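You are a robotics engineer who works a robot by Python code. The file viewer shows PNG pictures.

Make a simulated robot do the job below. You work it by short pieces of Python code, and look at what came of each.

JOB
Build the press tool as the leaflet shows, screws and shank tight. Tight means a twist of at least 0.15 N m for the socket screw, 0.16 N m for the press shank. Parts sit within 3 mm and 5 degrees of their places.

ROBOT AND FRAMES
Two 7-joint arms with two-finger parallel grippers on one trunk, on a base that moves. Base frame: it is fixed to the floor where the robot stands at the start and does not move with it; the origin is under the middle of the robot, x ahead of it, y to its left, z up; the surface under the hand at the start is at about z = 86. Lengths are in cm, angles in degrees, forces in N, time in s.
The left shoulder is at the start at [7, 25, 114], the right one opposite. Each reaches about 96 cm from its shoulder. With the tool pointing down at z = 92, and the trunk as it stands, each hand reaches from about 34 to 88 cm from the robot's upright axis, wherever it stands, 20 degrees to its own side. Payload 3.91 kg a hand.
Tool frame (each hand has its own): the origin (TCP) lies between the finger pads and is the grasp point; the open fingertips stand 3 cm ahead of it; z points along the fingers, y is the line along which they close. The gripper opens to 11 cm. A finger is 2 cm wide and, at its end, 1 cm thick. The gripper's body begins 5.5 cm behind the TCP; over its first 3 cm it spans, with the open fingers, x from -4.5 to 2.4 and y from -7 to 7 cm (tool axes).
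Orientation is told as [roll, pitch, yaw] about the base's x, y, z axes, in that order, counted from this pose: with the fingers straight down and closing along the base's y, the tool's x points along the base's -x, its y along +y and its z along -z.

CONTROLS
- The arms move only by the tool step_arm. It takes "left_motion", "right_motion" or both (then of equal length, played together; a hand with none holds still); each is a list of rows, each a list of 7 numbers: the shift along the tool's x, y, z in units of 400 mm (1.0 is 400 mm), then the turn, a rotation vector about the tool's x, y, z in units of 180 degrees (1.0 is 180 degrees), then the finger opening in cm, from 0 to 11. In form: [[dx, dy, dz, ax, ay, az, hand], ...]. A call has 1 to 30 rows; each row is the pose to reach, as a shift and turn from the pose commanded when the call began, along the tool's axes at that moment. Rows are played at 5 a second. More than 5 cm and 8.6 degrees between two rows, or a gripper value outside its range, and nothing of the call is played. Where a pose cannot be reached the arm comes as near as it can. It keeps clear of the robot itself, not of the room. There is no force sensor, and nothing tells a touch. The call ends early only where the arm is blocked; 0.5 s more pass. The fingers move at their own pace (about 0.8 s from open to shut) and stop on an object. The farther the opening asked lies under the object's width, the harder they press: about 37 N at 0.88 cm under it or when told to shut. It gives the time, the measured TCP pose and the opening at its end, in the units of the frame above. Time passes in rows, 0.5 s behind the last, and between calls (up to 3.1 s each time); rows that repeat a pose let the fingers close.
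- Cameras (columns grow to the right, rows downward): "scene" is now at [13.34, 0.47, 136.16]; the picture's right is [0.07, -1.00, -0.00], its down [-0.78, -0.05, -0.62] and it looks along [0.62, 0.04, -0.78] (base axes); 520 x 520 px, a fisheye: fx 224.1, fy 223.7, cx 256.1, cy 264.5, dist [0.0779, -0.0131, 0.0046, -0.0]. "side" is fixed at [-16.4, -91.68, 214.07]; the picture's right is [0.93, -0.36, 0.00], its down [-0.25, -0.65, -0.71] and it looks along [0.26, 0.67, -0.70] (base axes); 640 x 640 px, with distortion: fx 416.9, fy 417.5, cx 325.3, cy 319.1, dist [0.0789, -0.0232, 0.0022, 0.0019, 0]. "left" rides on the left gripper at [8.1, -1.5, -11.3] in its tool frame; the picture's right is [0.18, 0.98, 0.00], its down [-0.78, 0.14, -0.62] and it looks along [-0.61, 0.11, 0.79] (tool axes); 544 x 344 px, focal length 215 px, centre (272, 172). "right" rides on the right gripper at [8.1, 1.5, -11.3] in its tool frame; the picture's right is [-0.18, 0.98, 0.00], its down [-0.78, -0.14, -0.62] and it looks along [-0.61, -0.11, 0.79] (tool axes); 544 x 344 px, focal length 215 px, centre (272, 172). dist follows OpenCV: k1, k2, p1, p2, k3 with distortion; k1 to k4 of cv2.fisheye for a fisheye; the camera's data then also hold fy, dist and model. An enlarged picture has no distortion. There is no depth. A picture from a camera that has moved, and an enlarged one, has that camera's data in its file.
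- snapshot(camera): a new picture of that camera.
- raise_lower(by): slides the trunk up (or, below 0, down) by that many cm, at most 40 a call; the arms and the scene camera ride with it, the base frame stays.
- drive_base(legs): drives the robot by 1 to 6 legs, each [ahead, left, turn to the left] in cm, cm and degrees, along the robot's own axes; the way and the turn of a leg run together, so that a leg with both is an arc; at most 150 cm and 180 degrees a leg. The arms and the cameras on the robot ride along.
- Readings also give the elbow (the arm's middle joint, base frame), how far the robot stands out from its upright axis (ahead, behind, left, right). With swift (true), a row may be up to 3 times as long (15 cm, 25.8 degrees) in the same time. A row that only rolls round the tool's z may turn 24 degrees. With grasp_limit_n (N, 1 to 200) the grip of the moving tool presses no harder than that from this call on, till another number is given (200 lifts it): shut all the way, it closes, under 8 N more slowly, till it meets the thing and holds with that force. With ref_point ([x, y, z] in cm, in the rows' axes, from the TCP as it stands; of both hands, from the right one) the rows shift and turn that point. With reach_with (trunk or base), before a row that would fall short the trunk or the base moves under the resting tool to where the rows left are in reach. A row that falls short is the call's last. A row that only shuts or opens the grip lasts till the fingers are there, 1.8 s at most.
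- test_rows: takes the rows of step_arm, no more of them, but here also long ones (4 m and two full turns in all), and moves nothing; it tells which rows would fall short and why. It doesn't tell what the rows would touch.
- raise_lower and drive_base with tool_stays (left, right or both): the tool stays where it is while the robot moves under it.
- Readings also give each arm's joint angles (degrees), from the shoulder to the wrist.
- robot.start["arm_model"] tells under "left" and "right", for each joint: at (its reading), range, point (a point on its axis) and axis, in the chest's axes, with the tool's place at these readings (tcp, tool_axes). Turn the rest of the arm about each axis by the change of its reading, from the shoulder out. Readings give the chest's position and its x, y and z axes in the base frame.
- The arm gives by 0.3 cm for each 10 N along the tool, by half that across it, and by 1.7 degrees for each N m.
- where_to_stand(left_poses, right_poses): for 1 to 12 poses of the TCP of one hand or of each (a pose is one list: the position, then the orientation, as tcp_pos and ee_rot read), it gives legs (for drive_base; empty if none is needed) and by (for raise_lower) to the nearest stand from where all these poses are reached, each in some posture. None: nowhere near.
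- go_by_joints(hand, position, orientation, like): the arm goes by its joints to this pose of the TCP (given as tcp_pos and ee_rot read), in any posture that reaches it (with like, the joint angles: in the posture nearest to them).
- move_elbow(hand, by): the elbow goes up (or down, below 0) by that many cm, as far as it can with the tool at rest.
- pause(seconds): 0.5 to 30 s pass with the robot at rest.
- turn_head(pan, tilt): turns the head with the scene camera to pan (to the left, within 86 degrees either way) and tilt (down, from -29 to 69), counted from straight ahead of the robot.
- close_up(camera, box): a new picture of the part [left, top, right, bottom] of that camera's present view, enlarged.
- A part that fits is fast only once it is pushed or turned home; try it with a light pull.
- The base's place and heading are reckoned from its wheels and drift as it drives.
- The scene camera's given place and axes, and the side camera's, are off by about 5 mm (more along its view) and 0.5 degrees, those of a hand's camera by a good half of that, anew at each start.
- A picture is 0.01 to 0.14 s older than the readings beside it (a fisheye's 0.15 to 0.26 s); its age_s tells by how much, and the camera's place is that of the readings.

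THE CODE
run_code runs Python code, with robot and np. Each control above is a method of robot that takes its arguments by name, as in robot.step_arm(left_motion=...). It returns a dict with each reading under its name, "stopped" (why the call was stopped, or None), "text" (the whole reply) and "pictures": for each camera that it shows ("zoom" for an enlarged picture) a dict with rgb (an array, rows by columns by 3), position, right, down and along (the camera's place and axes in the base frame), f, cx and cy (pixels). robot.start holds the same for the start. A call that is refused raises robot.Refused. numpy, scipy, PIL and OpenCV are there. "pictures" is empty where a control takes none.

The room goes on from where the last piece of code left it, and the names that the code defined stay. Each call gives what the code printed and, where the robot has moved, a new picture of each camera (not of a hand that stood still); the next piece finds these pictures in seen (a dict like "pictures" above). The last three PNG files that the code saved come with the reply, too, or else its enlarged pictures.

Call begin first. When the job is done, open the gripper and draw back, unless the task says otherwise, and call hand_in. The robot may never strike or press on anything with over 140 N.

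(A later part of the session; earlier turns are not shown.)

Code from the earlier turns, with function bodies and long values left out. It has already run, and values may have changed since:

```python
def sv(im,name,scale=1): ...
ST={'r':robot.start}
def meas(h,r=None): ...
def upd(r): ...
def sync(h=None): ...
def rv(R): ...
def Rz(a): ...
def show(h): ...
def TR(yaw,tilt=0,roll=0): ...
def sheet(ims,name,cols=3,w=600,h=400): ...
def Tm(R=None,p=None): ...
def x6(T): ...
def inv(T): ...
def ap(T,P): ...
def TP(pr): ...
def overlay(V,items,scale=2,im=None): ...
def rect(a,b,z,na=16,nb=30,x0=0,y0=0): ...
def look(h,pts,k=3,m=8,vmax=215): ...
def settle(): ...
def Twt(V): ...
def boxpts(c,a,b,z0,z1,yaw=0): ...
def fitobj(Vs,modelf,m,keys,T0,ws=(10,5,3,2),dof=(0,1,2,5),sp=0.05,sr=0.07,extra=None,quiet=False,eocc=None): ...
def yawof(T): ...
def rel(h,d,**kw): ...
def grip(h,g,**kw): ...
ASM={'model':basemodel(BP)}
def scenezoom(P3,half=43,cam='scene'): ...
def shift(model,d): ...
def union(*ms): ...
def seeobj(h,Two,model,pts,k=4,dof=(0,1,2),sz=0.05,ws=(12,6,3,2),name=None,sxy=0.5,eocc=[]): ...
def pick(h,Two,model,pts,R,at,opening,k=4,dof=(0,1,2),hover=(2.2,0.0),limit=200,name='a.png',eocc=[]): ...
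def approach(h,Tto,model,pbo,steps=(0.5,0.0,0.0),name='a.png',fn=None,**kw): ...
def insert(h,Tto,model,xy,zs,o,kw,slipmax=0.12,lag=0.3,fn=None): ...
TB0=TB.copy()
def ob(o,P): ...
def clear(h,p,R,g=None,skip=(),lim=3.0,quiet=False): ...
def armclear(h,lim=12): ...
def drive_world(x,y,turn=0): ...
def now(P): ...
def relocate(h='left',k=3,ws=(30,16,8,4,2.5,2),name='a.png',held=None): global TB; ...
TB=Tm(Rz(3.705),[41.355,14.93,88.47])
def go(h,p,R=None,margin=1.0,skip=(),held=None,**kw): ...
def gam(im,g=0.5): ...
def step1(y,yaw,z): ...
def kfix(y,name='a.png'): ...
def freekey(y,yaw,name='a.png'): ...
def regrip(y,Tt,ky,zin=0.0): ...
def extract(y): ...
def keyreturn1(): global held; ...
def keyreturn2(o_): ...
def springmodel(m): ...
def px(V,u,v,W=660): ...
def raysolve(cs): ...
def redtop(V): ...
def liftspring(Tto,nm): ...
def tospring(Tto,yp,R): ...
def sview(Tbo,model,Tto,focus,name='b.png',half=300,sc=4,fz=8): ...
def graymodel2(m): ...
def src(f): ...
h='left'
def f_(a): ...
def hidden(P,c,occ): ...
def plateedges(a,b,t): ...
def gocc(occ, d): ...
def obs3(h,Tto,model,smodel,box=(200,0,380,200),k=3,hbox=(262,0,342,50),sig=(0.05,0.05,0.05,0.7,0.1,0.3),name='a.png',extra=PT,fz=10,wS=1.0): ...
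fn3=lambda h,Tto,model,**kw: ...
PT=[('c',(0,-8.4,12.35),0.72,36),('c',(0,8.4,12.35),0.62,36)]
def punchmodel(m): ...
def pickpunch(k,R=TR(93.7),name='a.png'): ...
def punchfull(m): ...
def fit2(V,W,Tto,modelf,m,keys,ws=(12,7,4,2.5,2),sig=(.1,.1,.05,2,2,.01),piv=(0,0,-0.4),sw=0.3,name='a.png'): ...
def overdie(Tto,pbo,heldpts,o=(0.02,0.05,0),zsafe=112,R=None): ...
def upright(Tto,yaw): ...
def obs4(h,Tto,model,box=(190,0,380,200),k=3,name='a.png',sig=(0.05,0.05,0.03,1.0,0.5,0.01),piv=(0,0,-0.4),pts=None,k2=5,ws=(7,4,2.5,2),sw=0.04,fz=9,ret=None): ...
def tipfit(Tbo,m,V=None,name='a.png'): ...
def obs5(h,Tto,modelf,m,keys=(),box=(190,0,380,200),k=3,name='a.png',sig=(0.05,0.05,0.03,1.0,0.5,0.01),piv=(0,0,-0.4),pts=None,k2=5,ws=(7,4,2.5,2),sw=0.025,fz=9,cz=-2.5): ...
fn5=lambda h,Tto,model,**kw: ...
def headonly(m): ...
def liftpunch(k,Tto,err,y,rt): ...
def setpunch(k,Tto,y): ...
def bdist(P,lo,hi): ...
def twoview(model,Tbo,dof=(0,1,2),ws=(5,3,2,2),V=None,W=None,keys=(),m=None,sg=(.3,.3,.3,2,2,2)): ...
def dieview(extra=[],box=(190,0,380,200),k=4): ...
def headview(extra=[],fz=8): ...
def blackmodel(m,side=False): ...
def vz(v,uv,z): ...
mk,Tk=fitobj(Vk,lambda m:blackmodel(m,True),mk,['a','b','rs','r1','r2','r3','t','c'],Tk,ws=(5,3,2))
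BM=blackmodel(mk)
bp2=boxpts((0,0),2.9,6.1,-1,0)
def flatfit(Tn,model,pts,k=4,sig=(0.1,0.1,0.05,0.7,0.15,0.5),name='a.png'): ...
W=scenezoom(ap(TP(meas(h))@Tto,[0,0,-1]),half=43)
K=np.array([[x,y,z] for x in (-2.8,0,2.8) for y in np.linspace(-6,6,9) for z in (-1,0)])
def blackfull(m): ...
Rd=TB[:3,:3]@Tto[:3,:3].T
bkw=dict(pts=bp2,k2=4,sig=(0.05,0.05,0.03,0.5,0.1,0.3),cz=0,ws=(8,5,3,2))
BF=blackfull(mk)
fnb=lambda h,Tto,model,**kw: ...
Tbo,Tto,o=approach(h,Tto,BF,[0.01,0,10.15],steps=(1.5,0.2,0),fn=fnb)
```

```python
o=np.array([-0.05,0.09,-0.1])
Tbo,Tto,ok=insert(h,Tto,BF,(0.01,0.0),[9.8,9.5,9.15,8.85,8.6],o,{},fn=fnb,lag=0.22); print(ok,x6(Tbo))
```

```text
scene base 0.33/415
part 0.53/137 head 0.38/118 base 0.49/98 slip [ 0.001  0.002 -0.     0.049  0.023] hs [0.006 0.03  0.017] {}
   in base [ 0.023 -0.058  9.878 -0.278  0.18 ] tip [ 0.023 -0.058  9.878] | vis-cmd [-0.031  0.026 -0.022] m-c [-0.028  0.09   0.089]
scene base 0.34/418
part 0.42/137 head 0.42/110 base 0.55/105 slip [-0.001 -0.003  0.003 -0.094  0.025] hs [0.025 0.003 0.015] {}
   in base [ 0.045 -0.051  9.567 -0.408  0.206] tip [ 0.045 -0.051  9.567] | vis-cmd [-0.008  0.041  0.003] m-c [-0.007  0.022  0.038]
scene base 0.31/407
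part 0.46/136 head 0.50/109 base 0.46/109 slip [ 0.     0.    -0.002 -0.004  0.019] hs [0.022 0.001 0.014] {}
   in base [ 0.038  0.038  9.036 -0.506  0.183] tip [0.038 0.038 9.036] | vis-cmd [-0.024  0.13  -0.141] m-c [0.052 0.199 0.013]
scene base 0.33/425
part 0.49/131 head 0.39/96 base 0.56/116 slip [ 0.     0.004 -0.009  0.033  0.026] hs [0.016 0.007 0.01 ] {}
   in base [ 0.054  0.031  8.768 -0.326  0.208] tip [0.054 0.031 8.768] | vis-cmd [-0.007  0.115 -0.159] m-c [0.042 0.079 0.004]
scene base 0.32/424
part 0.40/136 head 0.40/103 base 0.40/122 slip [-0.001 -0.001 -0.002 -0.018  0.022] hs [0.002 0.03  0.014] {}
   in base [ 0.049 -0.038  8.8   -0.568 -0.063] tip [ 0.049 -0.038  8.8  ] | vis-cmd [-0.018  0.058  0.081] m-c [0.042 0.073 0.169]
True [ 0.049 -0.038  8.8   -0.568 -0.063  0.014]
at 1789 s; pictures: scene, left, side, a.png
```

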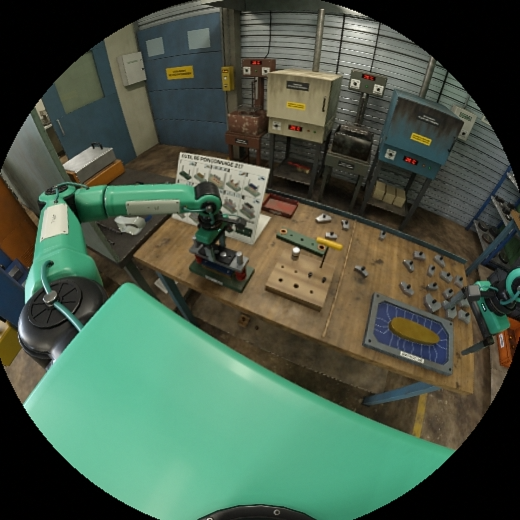

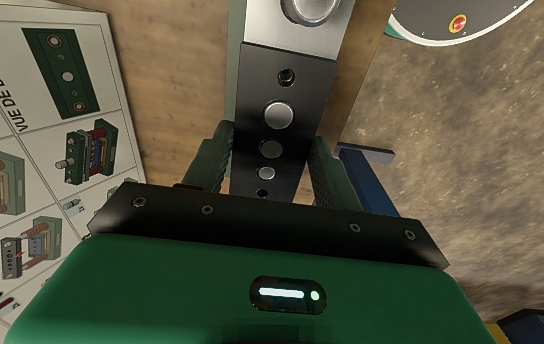

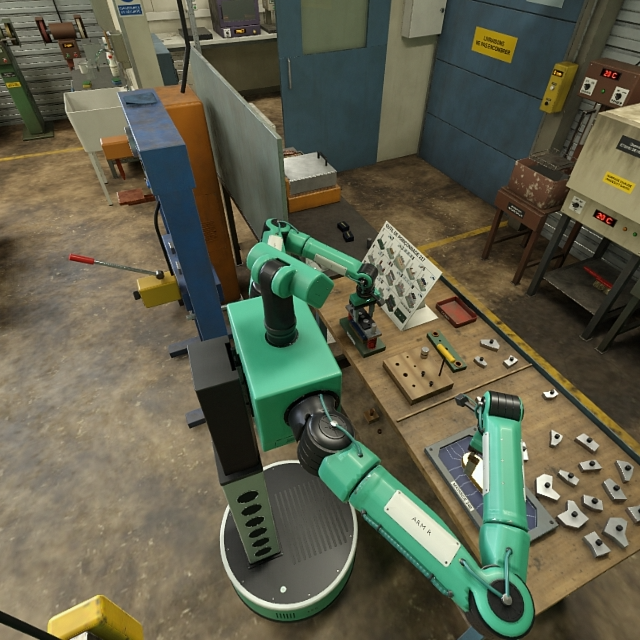

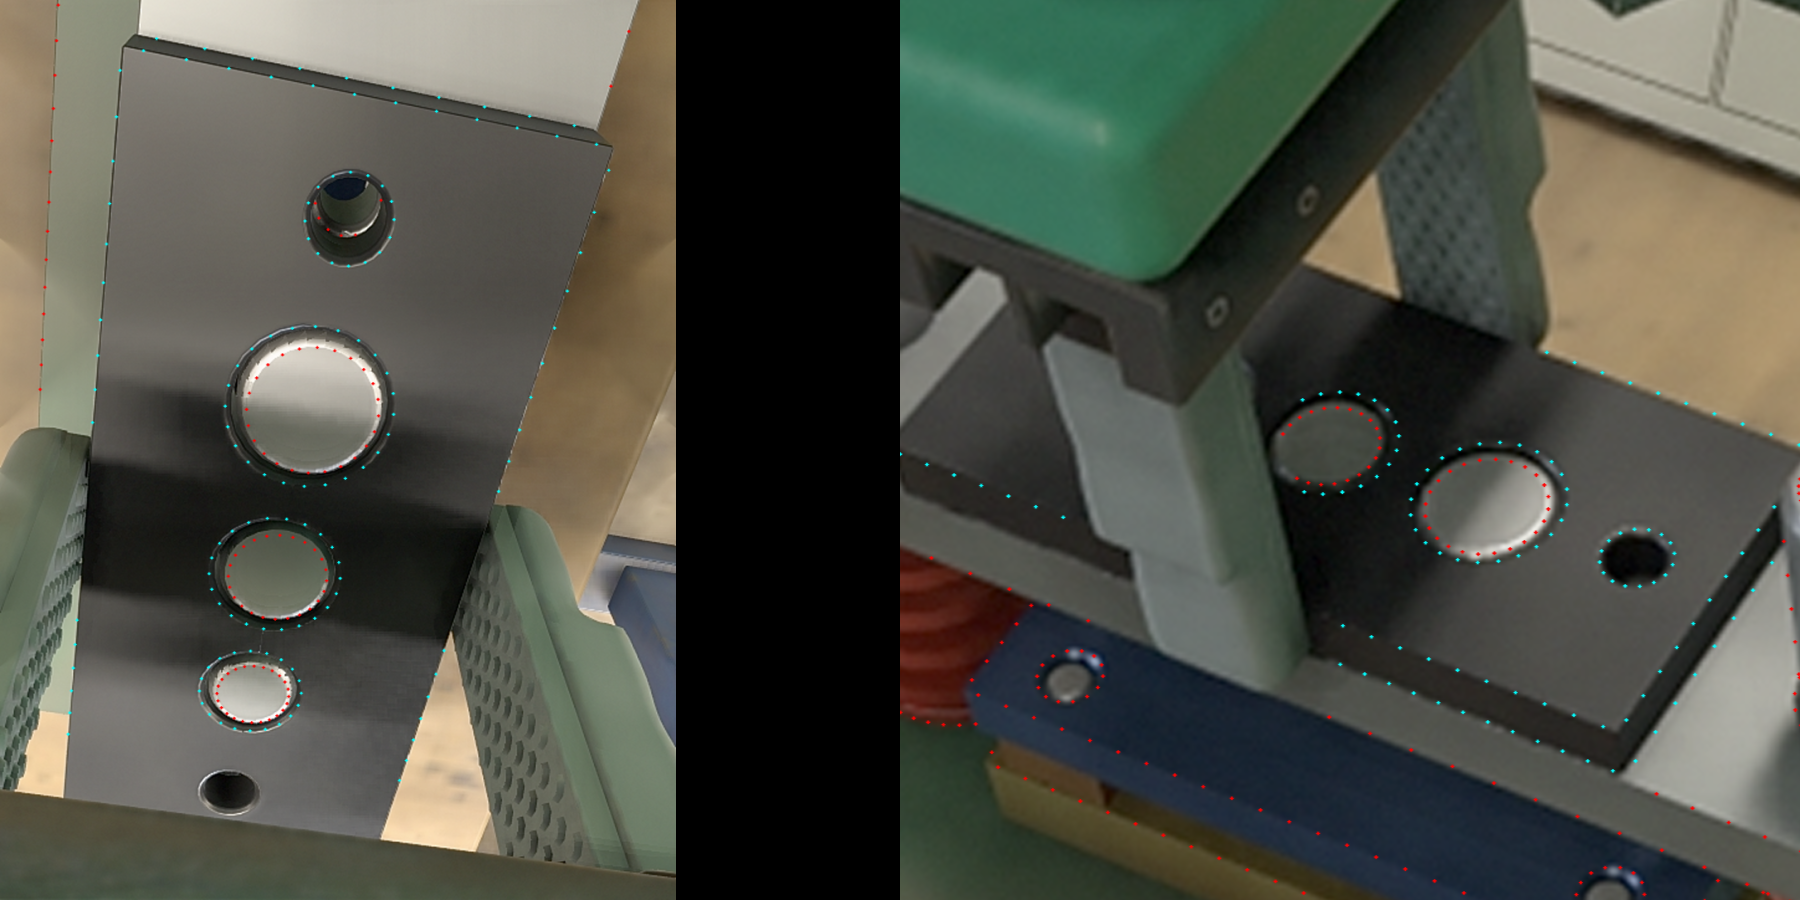

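```python
rel(h,[0,0,0.12],v=0.15); print(grip(h,5.95)); print(grip(h,8)); rel(h,[0,0,4],v=1); go(h,ap(TB,[0,-2.5,18.5]),TR(93.7)); settle()
BO=[('b',(-2.9,-6.1,7.8),(2.9,6.1,8.9))]
V1=dieview(BO); go(h,ap(TB,[0,-4,21])); go(h,[47,-2,110]); settle(); W=headview(BO)
Tk2,md,oc=twoview(BF,Tm(p=[0.04,-0.02,8.79]),dof=(0,1,2,5),V=[V1],W=W)
i1=overlay(dict(V1,rgb=gam(V1['rgb'],0.7)),[(V1['Tcb']@Tk2,md[0],oc)],1.2)
i2=overlay(dict(W,rgb=gam(W['rgb'],0.7)),[(W['Tsb']@Tk2,md[0],oc)],2)
sheet([i1,i2],'a.png',2,950,950)
```

```text
6.01
7.99
base 0.35/209
scene base 0.34/453
med 0.30 [184] 207 in base [ 0.032 -0.029  8.786  0.     0.    -0.035] {}
at 1799 s; pictures: scene, left, side, a.png
```

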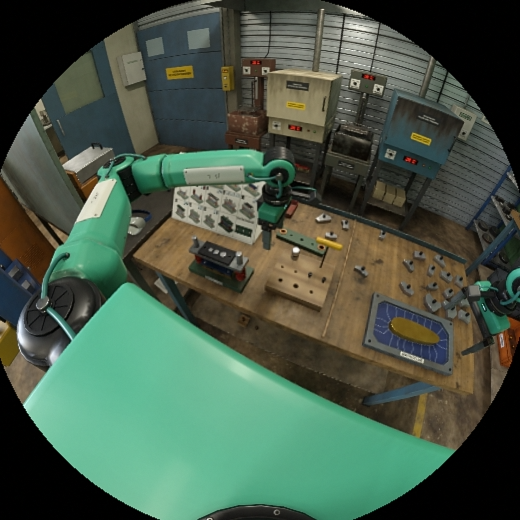

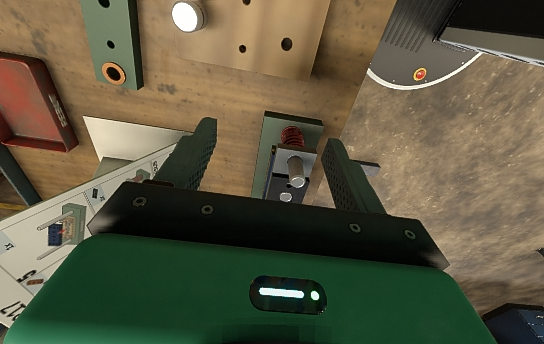

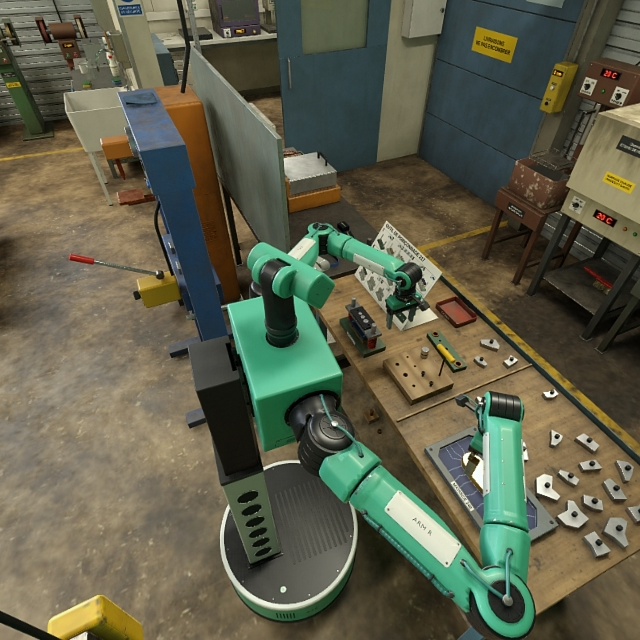

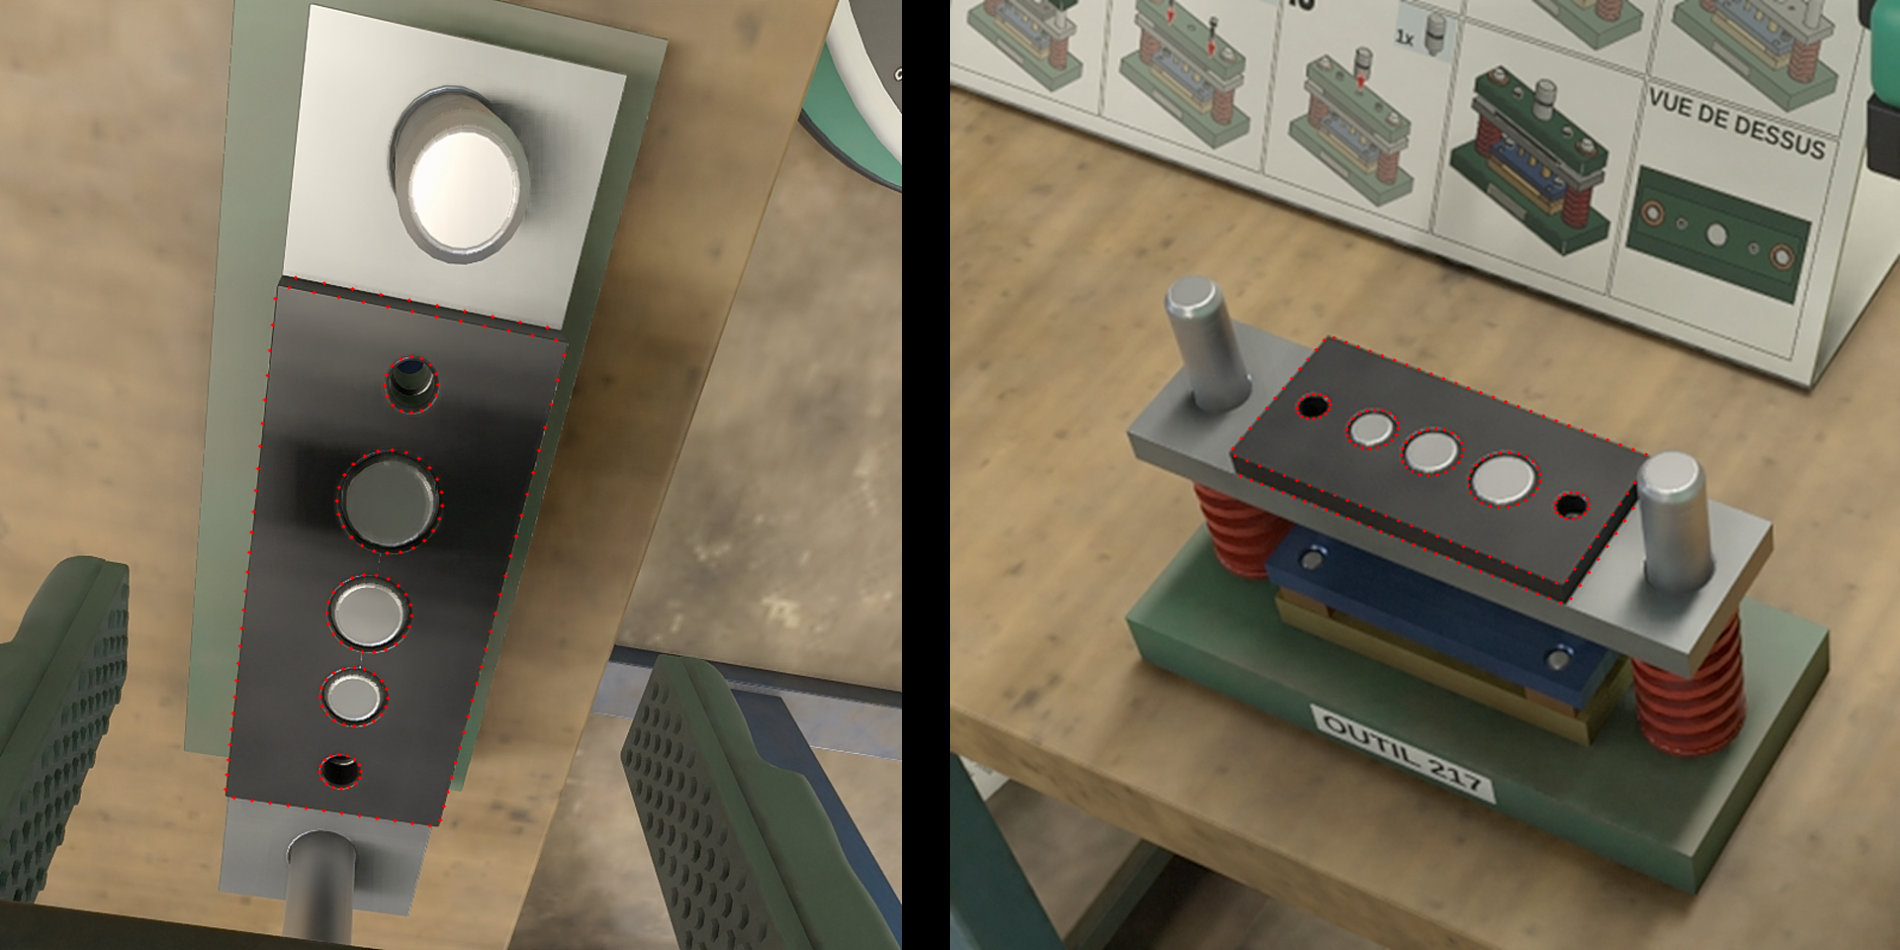

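```python
ASM['m10']=union(ASM['m9'],shift((BF[0],[BF[1][0][:3]]),[0.03,-0.03,8.79])); ASM['model']=ASM['m10']
Pg=now(np.array([69.0,-5.4,88.15])); print(Pg)
npts=boxpts(Pg[:2],3.8,11,86,88.6); Vn=[]
go(h,[68,-8,111],TR(88.5))
for p,R in [([68.5,-8,102],TR(88.5,0)),([68.5,-1,102],TR(88.5,0)),([67,-3,104],TR(10,-15))]:
    if len(Vn)==2: go(h,[68.5,-1,108]); go(h,[67,-3,108],R)
    go(h,p,R); settle(); armclear(h); Vn.append(look(h,npts,3))
sheet([gam(v['rgb'],0.7) for v in Vn],'a.png',3,650,800)
```

```text
[68.832 -5.139 88.161]
arm clear []
arm clear [(10.8, 'fore', 'leaflet')]
arm clear []
at 1812 s; pictures: scene, left, side, a.png
```

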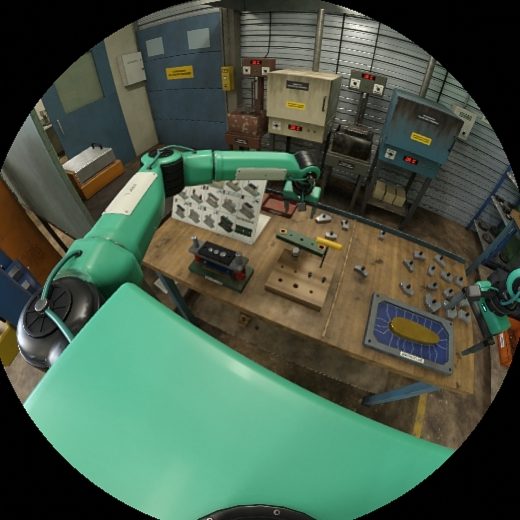

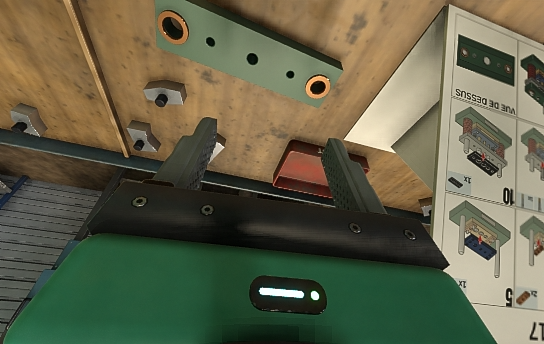

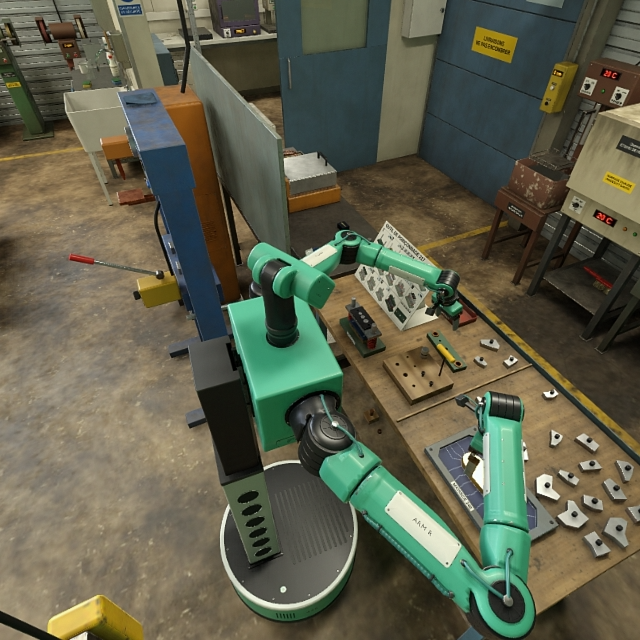

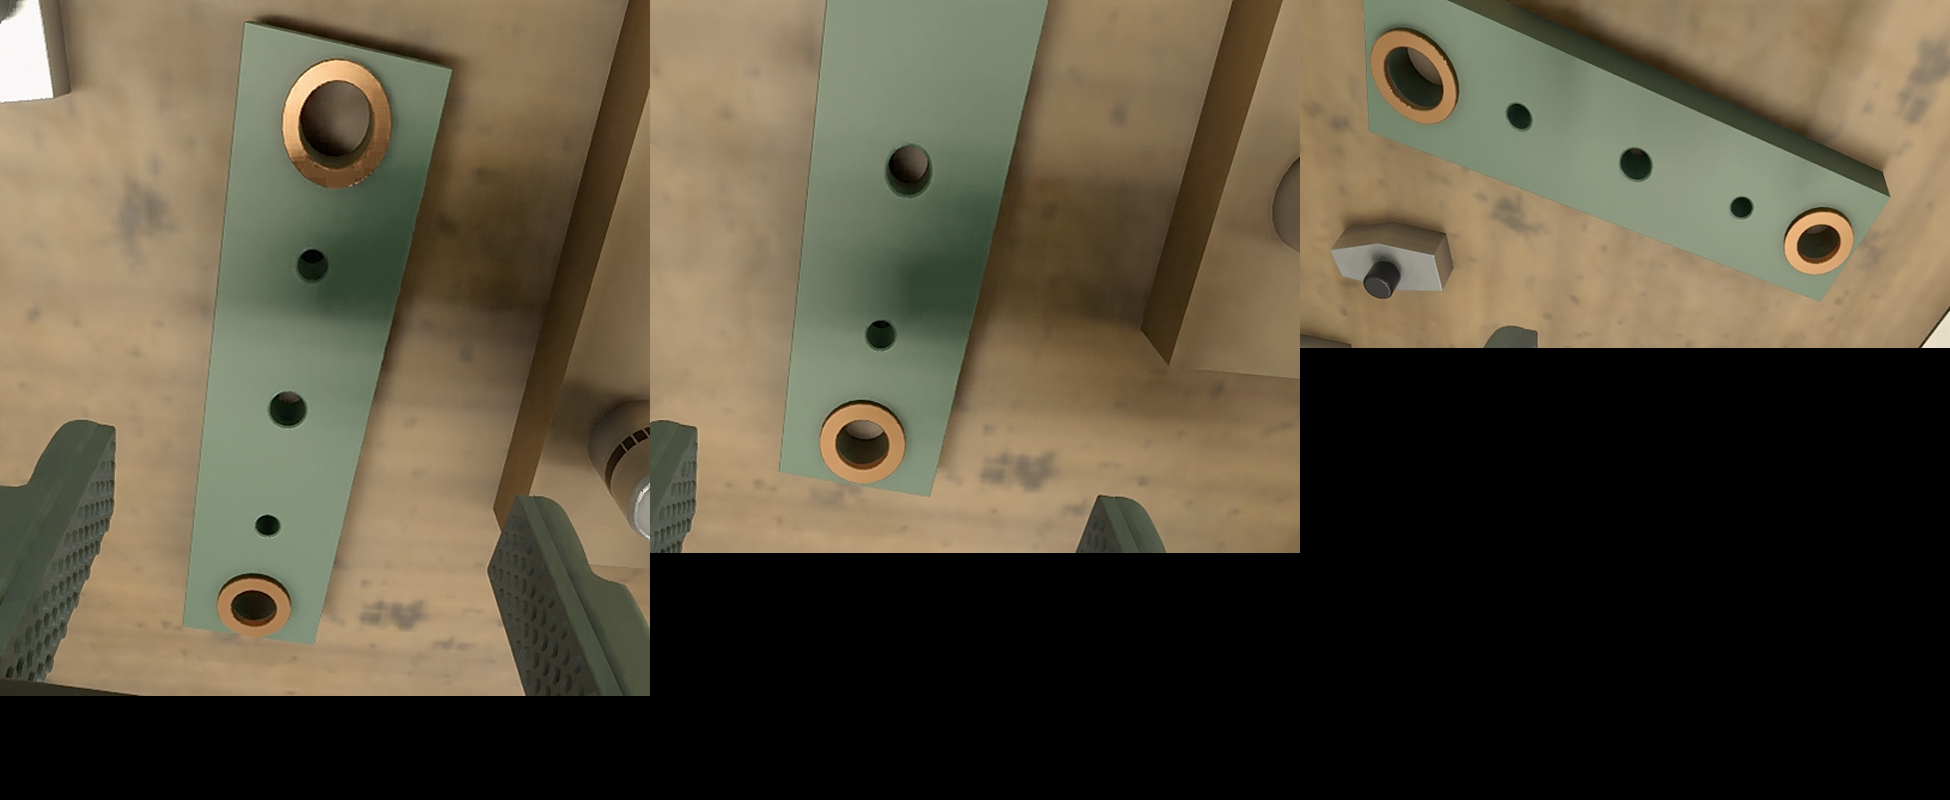

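```python
def greenmodel(m,side=False):
    a,b,t,f=m['a'],m['b'],m['t'],m['f']
    pr=rect(a,b,0,12,36)+[('c',(0,y,0),r,16) for y,r in ((4.7,m['rs']),(-4.7,m['rs']),(0,m['rc']))]
    for y,ro,ri in ((8.4,m['oL'],m['iL']),(-8.4,m['oR'],m['iR'])): pr+=[('c',(0,y,f),ro,30),('c',(0,y,f),ri,26)]
    if side: pr+=[('c',(0,y,-t),r,20,'far') for y,r in ((8.4,m['iL']),(-8.4,m['iR']))]
    oc=[('b',(-a+.01,-b+.01,-t+.01),(a-.01,b-.01,-.01),[(0,8.4,m['iL']+.03),(0,-8.4,m['iR']+.03)])]
    return pr,oc
Tn_=Tm(Rz(-1.3),[68.83,-5.14,88.05]); mn=dict(a=2.8,b=10.2,t=2.0,f=0.3,rs=0.52,rc=0.7,oL=1.5,iL=0.95,oR=1.6,iR=1.05)
mn,Tn_=fitobj(Vn,greenmodel,mn,[],Tn_,ws=(16,10),quiet=True)
mn,Tn_=fitobj(Vn,greenmodel,mn,['a','b','f','rs','rc','oL','iL','oR','iR'],Tn_,ws=(8,5,3,2))
mn,Tn_=fitobj(Vn,lambda m:greenmodel(m,True),mn,['a','b','f','rs','rc','oL','iL','oR','iR','t'],Tn_,ws=(5,3,2))
NM=greenmodel(mn,True)
sheet([overlay(dict(v,rgb=gam(v['rgb'],0.7)),[(v['Tco'],NM[0],NM[1])],1.5) for v in Vn[:2]],'a.png',2,950,950)
```

```text
med 0.18 n [256, 150, 248] pose [68.821 -5.071 88.174  0.     0.    -1.35 ] {'a': 2.77, 'b': 10.195, 'f': 0.415, 'rs': 0.449, 'rc': 0.623, 'oL': 1.472, 'iL': 0.93, 'oR': 1.473, 'iR': 1.028}
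med 0.17 n [284, 166, 274] pose [68.82  -5.071 88.173  0.     0.    -1.346] {'a': 2.77, 'b': 10.198, 'f': 0.418, 'rs': 0.449, 'rc': 0.622, 'oL': 1.472, 'iL': 0.93, 'oR': 1.471, 'iR': 1.027, 't': 2.058}
at 1812 s; pictures: a.png
```

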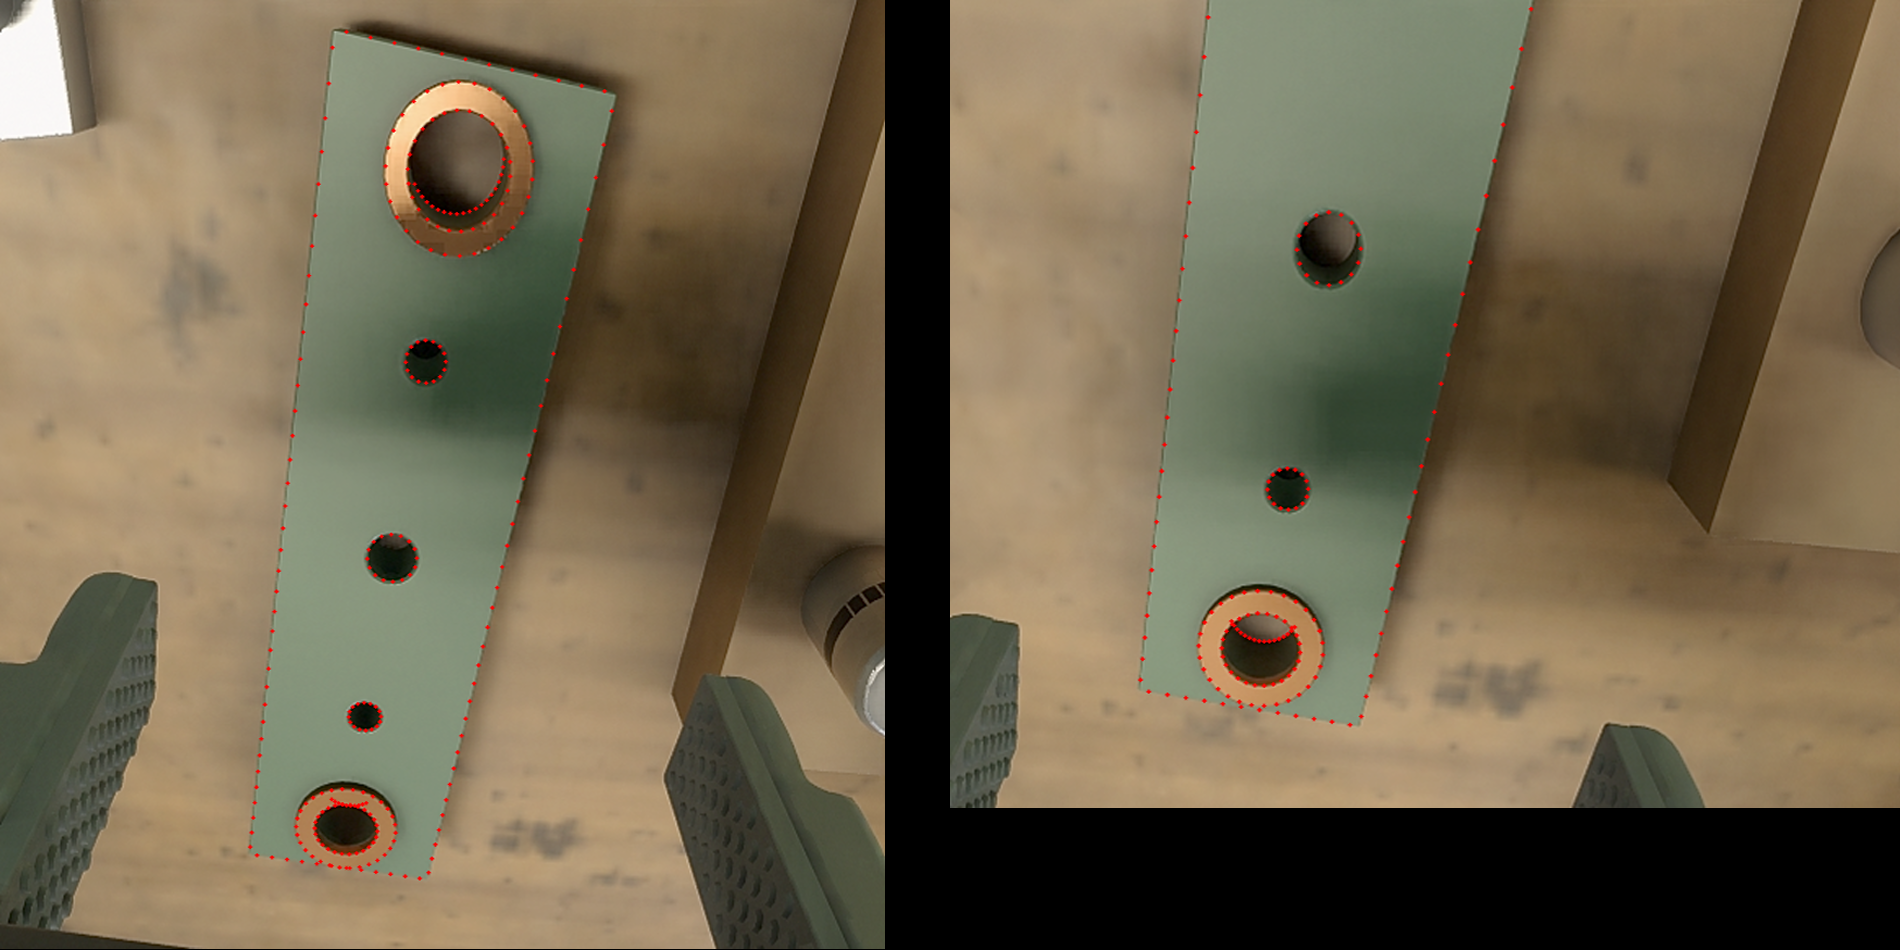

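```python
mn['t']=2.18; NM=greenmodel(mn); np2=boxpts((0,0),2.9,10.3,-2.2,0.5)
Rn=TR(yawof(Tn_)+90); go(h,[67,-3,108]); go(h,[68.8,-5,108],Rn,grip=7.5); clear(h,[68.82,-5.07,89.2],Rn,7.5); go(h,[68.8,-5,96],Rn)
Tto,Tdes=pick(h,Tn_,NM,np2,Rn,(0.06,0,1.05),7.5,k=3,dof=(0,1,5),hover=(3.2,1.0,0.0)); armclear(h)
```

```text
clear [(0.19, 'tip', 'table'), (1.99, 'finger', 'table')]
see: med 0.37 n 120 shift [ 0.029  0.034 -0.001]
 in tool [ 0.306 -0.034  4.382]
see: med 0.45 n 103 shift [-0.074 -0.082  0.111]
 in tool [-0.063  0.168  1.995]
see: med 0.49 n 92 shift [ 0.073  0.046 -0.058]
 in tool [ 0.175 -0.057  0.888] turn [0.166 0.044 0.173]
left t 1822.9 p [68.73 -4.92 89.07] rpy [0.1, 0.0, 88.8] g 7.48 | m-c [ 0.042  0.207 -0.075] [0.18 0.01 0.08] | q [72.8, 19.9, -92.3, 50.6, -97.6, 73.4, -58.3] el [37.73, 12.63, 119.28] chest [-5.83, -23.63, 130.59]
arm clear [(7.4, 'fore', 'key'), (10.1, 'fore', 'leaflet'), (10.2, 'fore', 'pillarR'), (11.2, 'fore', 'shank')]
at 1823 s; pictures: scene, left, side, a.png
```

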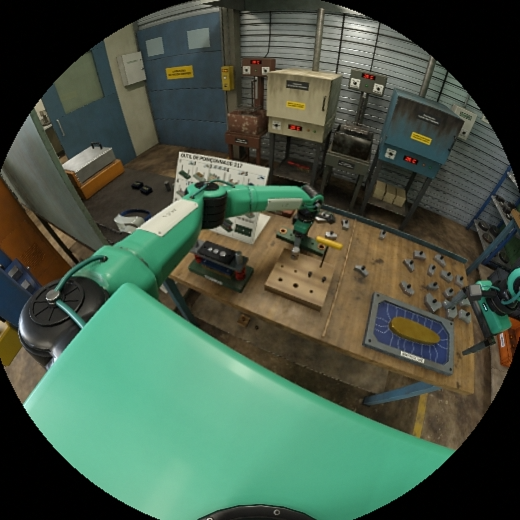

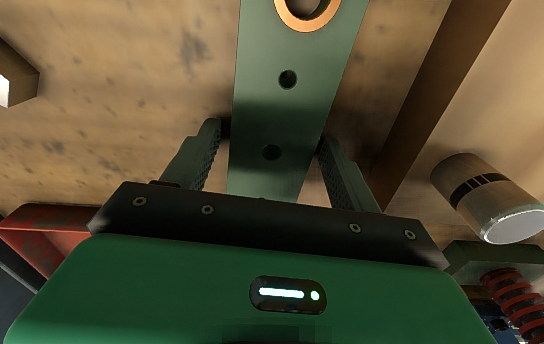

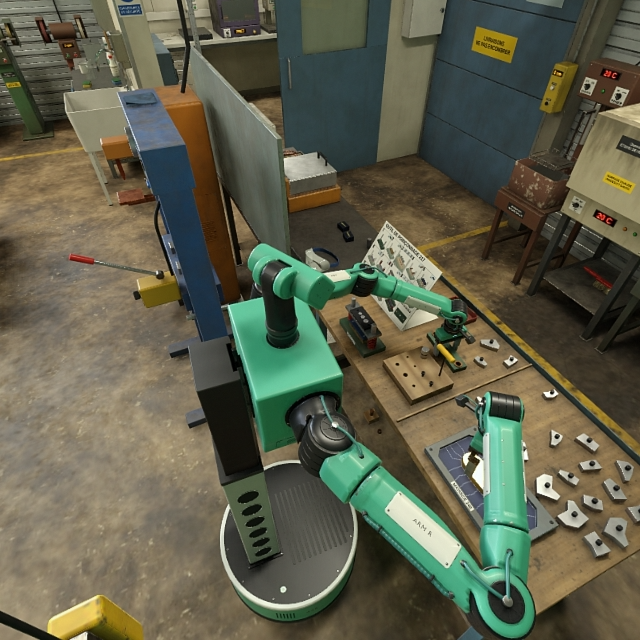

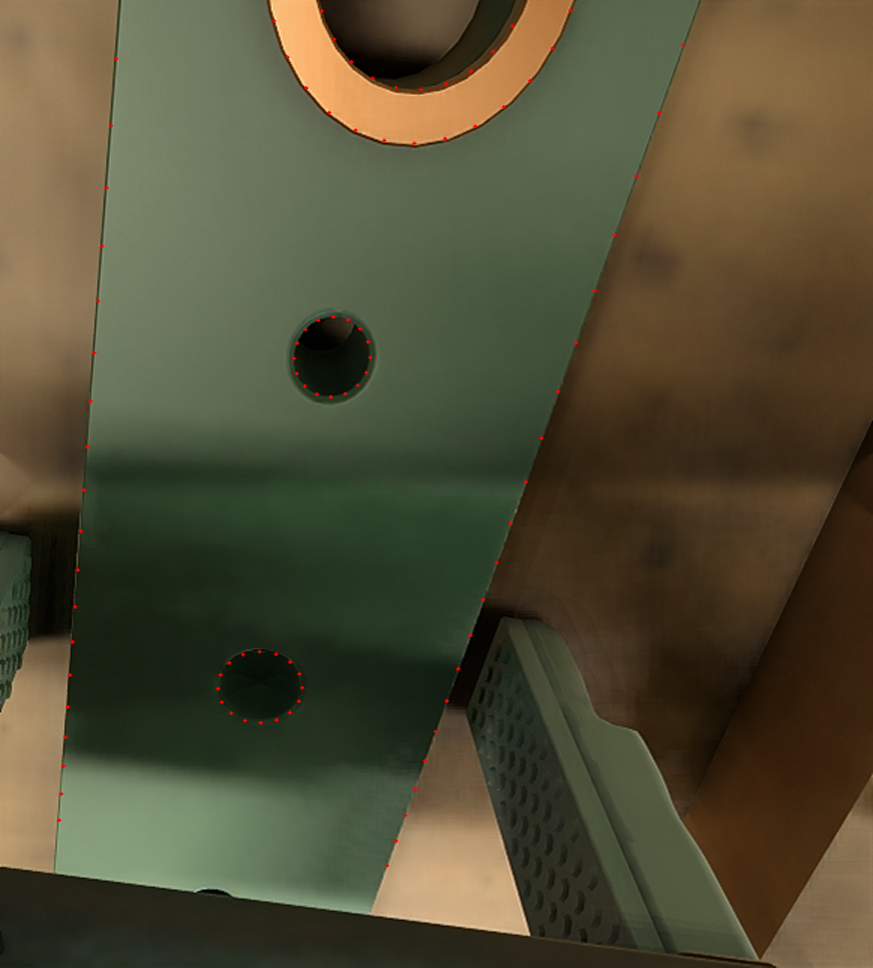

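```python
rel(h,[0.03,-0.08,0.2],v=0.2); settle(); Tto=seeobj(h,Twt(ST['V'])@Tto,NM,np2,3,(0,1,5)); print(Tto[:3,3])
print(grip(h,6.0)); print(grip(h,0.0))
Tto=flatfit(Tm(Tdes[:3,:3],Tto[:3,3]*[1,0,1]),NM,np2,k=3,name=None)
rel(h,[0,0,1.3],v=0.3); settle(); show(h); Tto=flatfit(Tto,NM,np2,k=3,name=None)
rel(h,[0,0,3],v=0.7); settle(); show(h); Tto=flatfit(Tto,NM,np2,k=3); print(Tto[:3,3],rv(Tdes[:3,:3].T@Tto[:3,:3]))
```

```text
see: med 0.52 n 94 shift [ 0.019 -0.061 -0.091]
[ 0.111 -0.078  1.113]
5.99
5.59
in hand 0.36/88 [ 0.002  0.053 -0.048  0.016  0.018 -0.126]
left t 1828.4 p [68.77 -4.99 90.46] rpy [0.2, 0.3, 88.9] g 5.59 | m-c [ 0.052  0.217 -0.185] [-0.12  0.11  0.18] | q [73.9, 20.9, -92.1, 53.0, -97.4, 74.6, -57.2] el [37.75, 13.79, 120.03] chest [-5.55, -23.55, 130.48]
in hand 0.35/86 [ 0.001  0.003 -0.016 -0.142  0.015  0.005]
left t 1830.3 p [68.66 -5.09 93.59] rpy [0.2, 0.3, 88.9] g 5.59 | m-c [-0.058  0.117 -0.055] [-0.12  0.11  0.18] | q [76.2, 22.4, -91.6, 56.4, -96.9, 77.1, -55.6] el [37.69, 14.41, 121.87] chest [-5.56, -23.55, 130.48]
in hand 0.34/88 [-0.001  0.001 -0.007 -0.03   0.023  0.02 ]
[ 0.054 -0.001  1.183] [-0.156  0.057 -0.1  ]
at 1830 s; pictures: scene, left, side, a.png
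```

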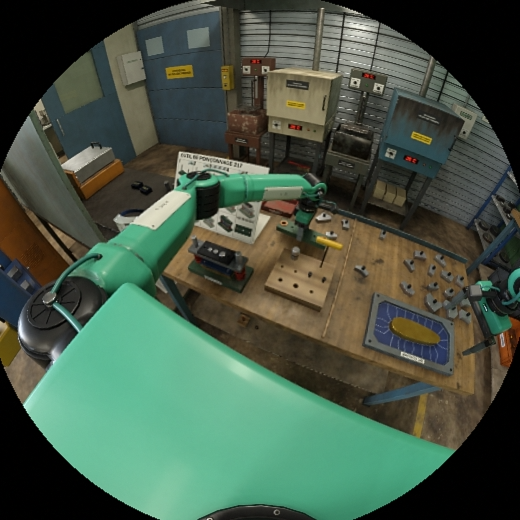

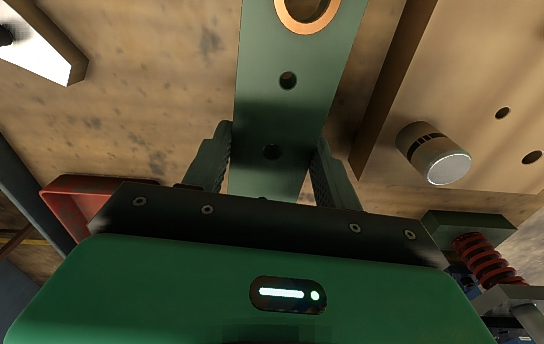

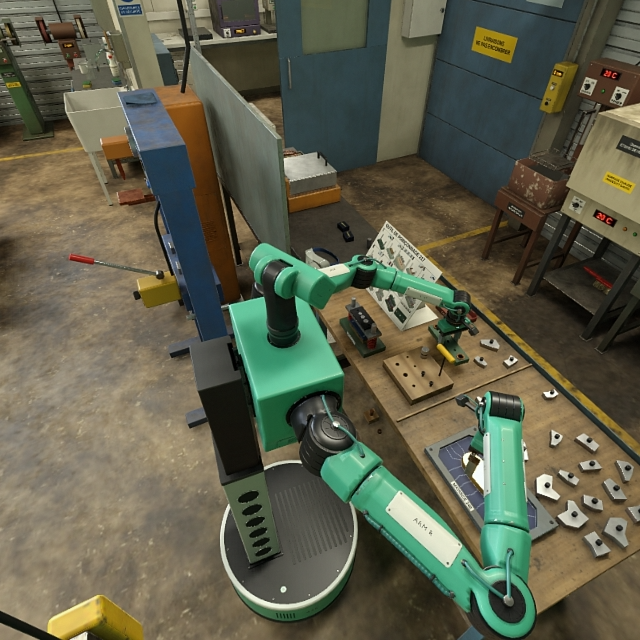

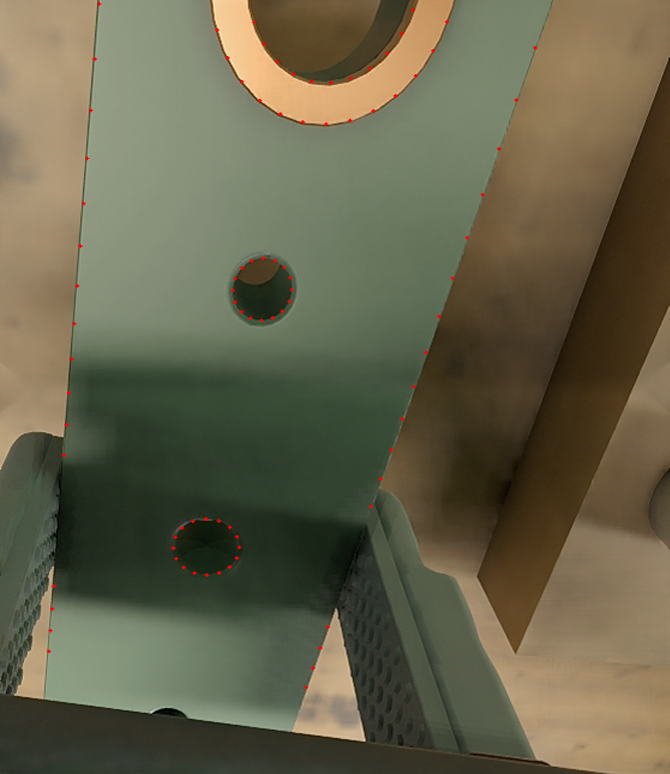

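```python
N=np.array([[x,y,z] for x in (-2.8,0,2.8) for y in np.linspace(-10.2,10.2,15) for z in (-2.2,0)]); hp=ap(Tto,N)
Rd=TB[:3,:3]@Tto[:3,:3].T; print(rv(Rd@TR(93.7).T))
go(h,[68,-5,110],held=hp,v=1.2); go(h,[44,0,110],Rd,held=hp,margin=2,v=1.5); go(h,ap(TB,[0,0,20])-Rd@Tto[:3,3],held=hp,margin=2,v=1.5)
go(h,ap(TB,[0,0,16.0])-Rd@Tto[:3,3]-[-0.05,0.1,-0.1],held=hp,margin=0.8,v=1); settle(); show(h)
NMs=(NM[0]+plateedges(mn['a'],mn['b'],mn['t']),NM[1])
fnn=lambda h,Tto,model,**kw: obs3(h,Tto,model,NMs,extra=PT,fz=11,**kw)
Tbo,Tto=fnn(h,Tto,NM)
```

```text
[ 0.159 -0.047  0.169]
left t 1843.1 p [ 41.21  15.03 105.8 ] rpy [-0.1, -0.3, 94.0] g 5.59 | m-c [0.049 0.1   0.047] [ 0.15 -0.03  0.13] | q [79.4, 75.4, -87.6, 119.5, -96.6, 84.5, -40.9] el [12.78, 39.41, 128.73] chest [-5.94, -23.38, 130.94]
scene base 0.34/537
part 0.38/88 slip [-0.005 -0.002  0.008  0.064  0.025  0.053] | base 0.15/38 top 0.74/16 head 0.24/171 hs [-0.018  0.034 -0.008]
   in base [-0.022 -0.028 16.209  0.142 -0.143 -0.004] | holes [-0.023 -0.028 16.188] [-0.021 -0.028 16.229] | vis-cmd [-0.069  0.071  0.101] m-c [0.049 0.1   0.047]
at 1843 s; pictures: scene, left, side, a.png, b.png
```

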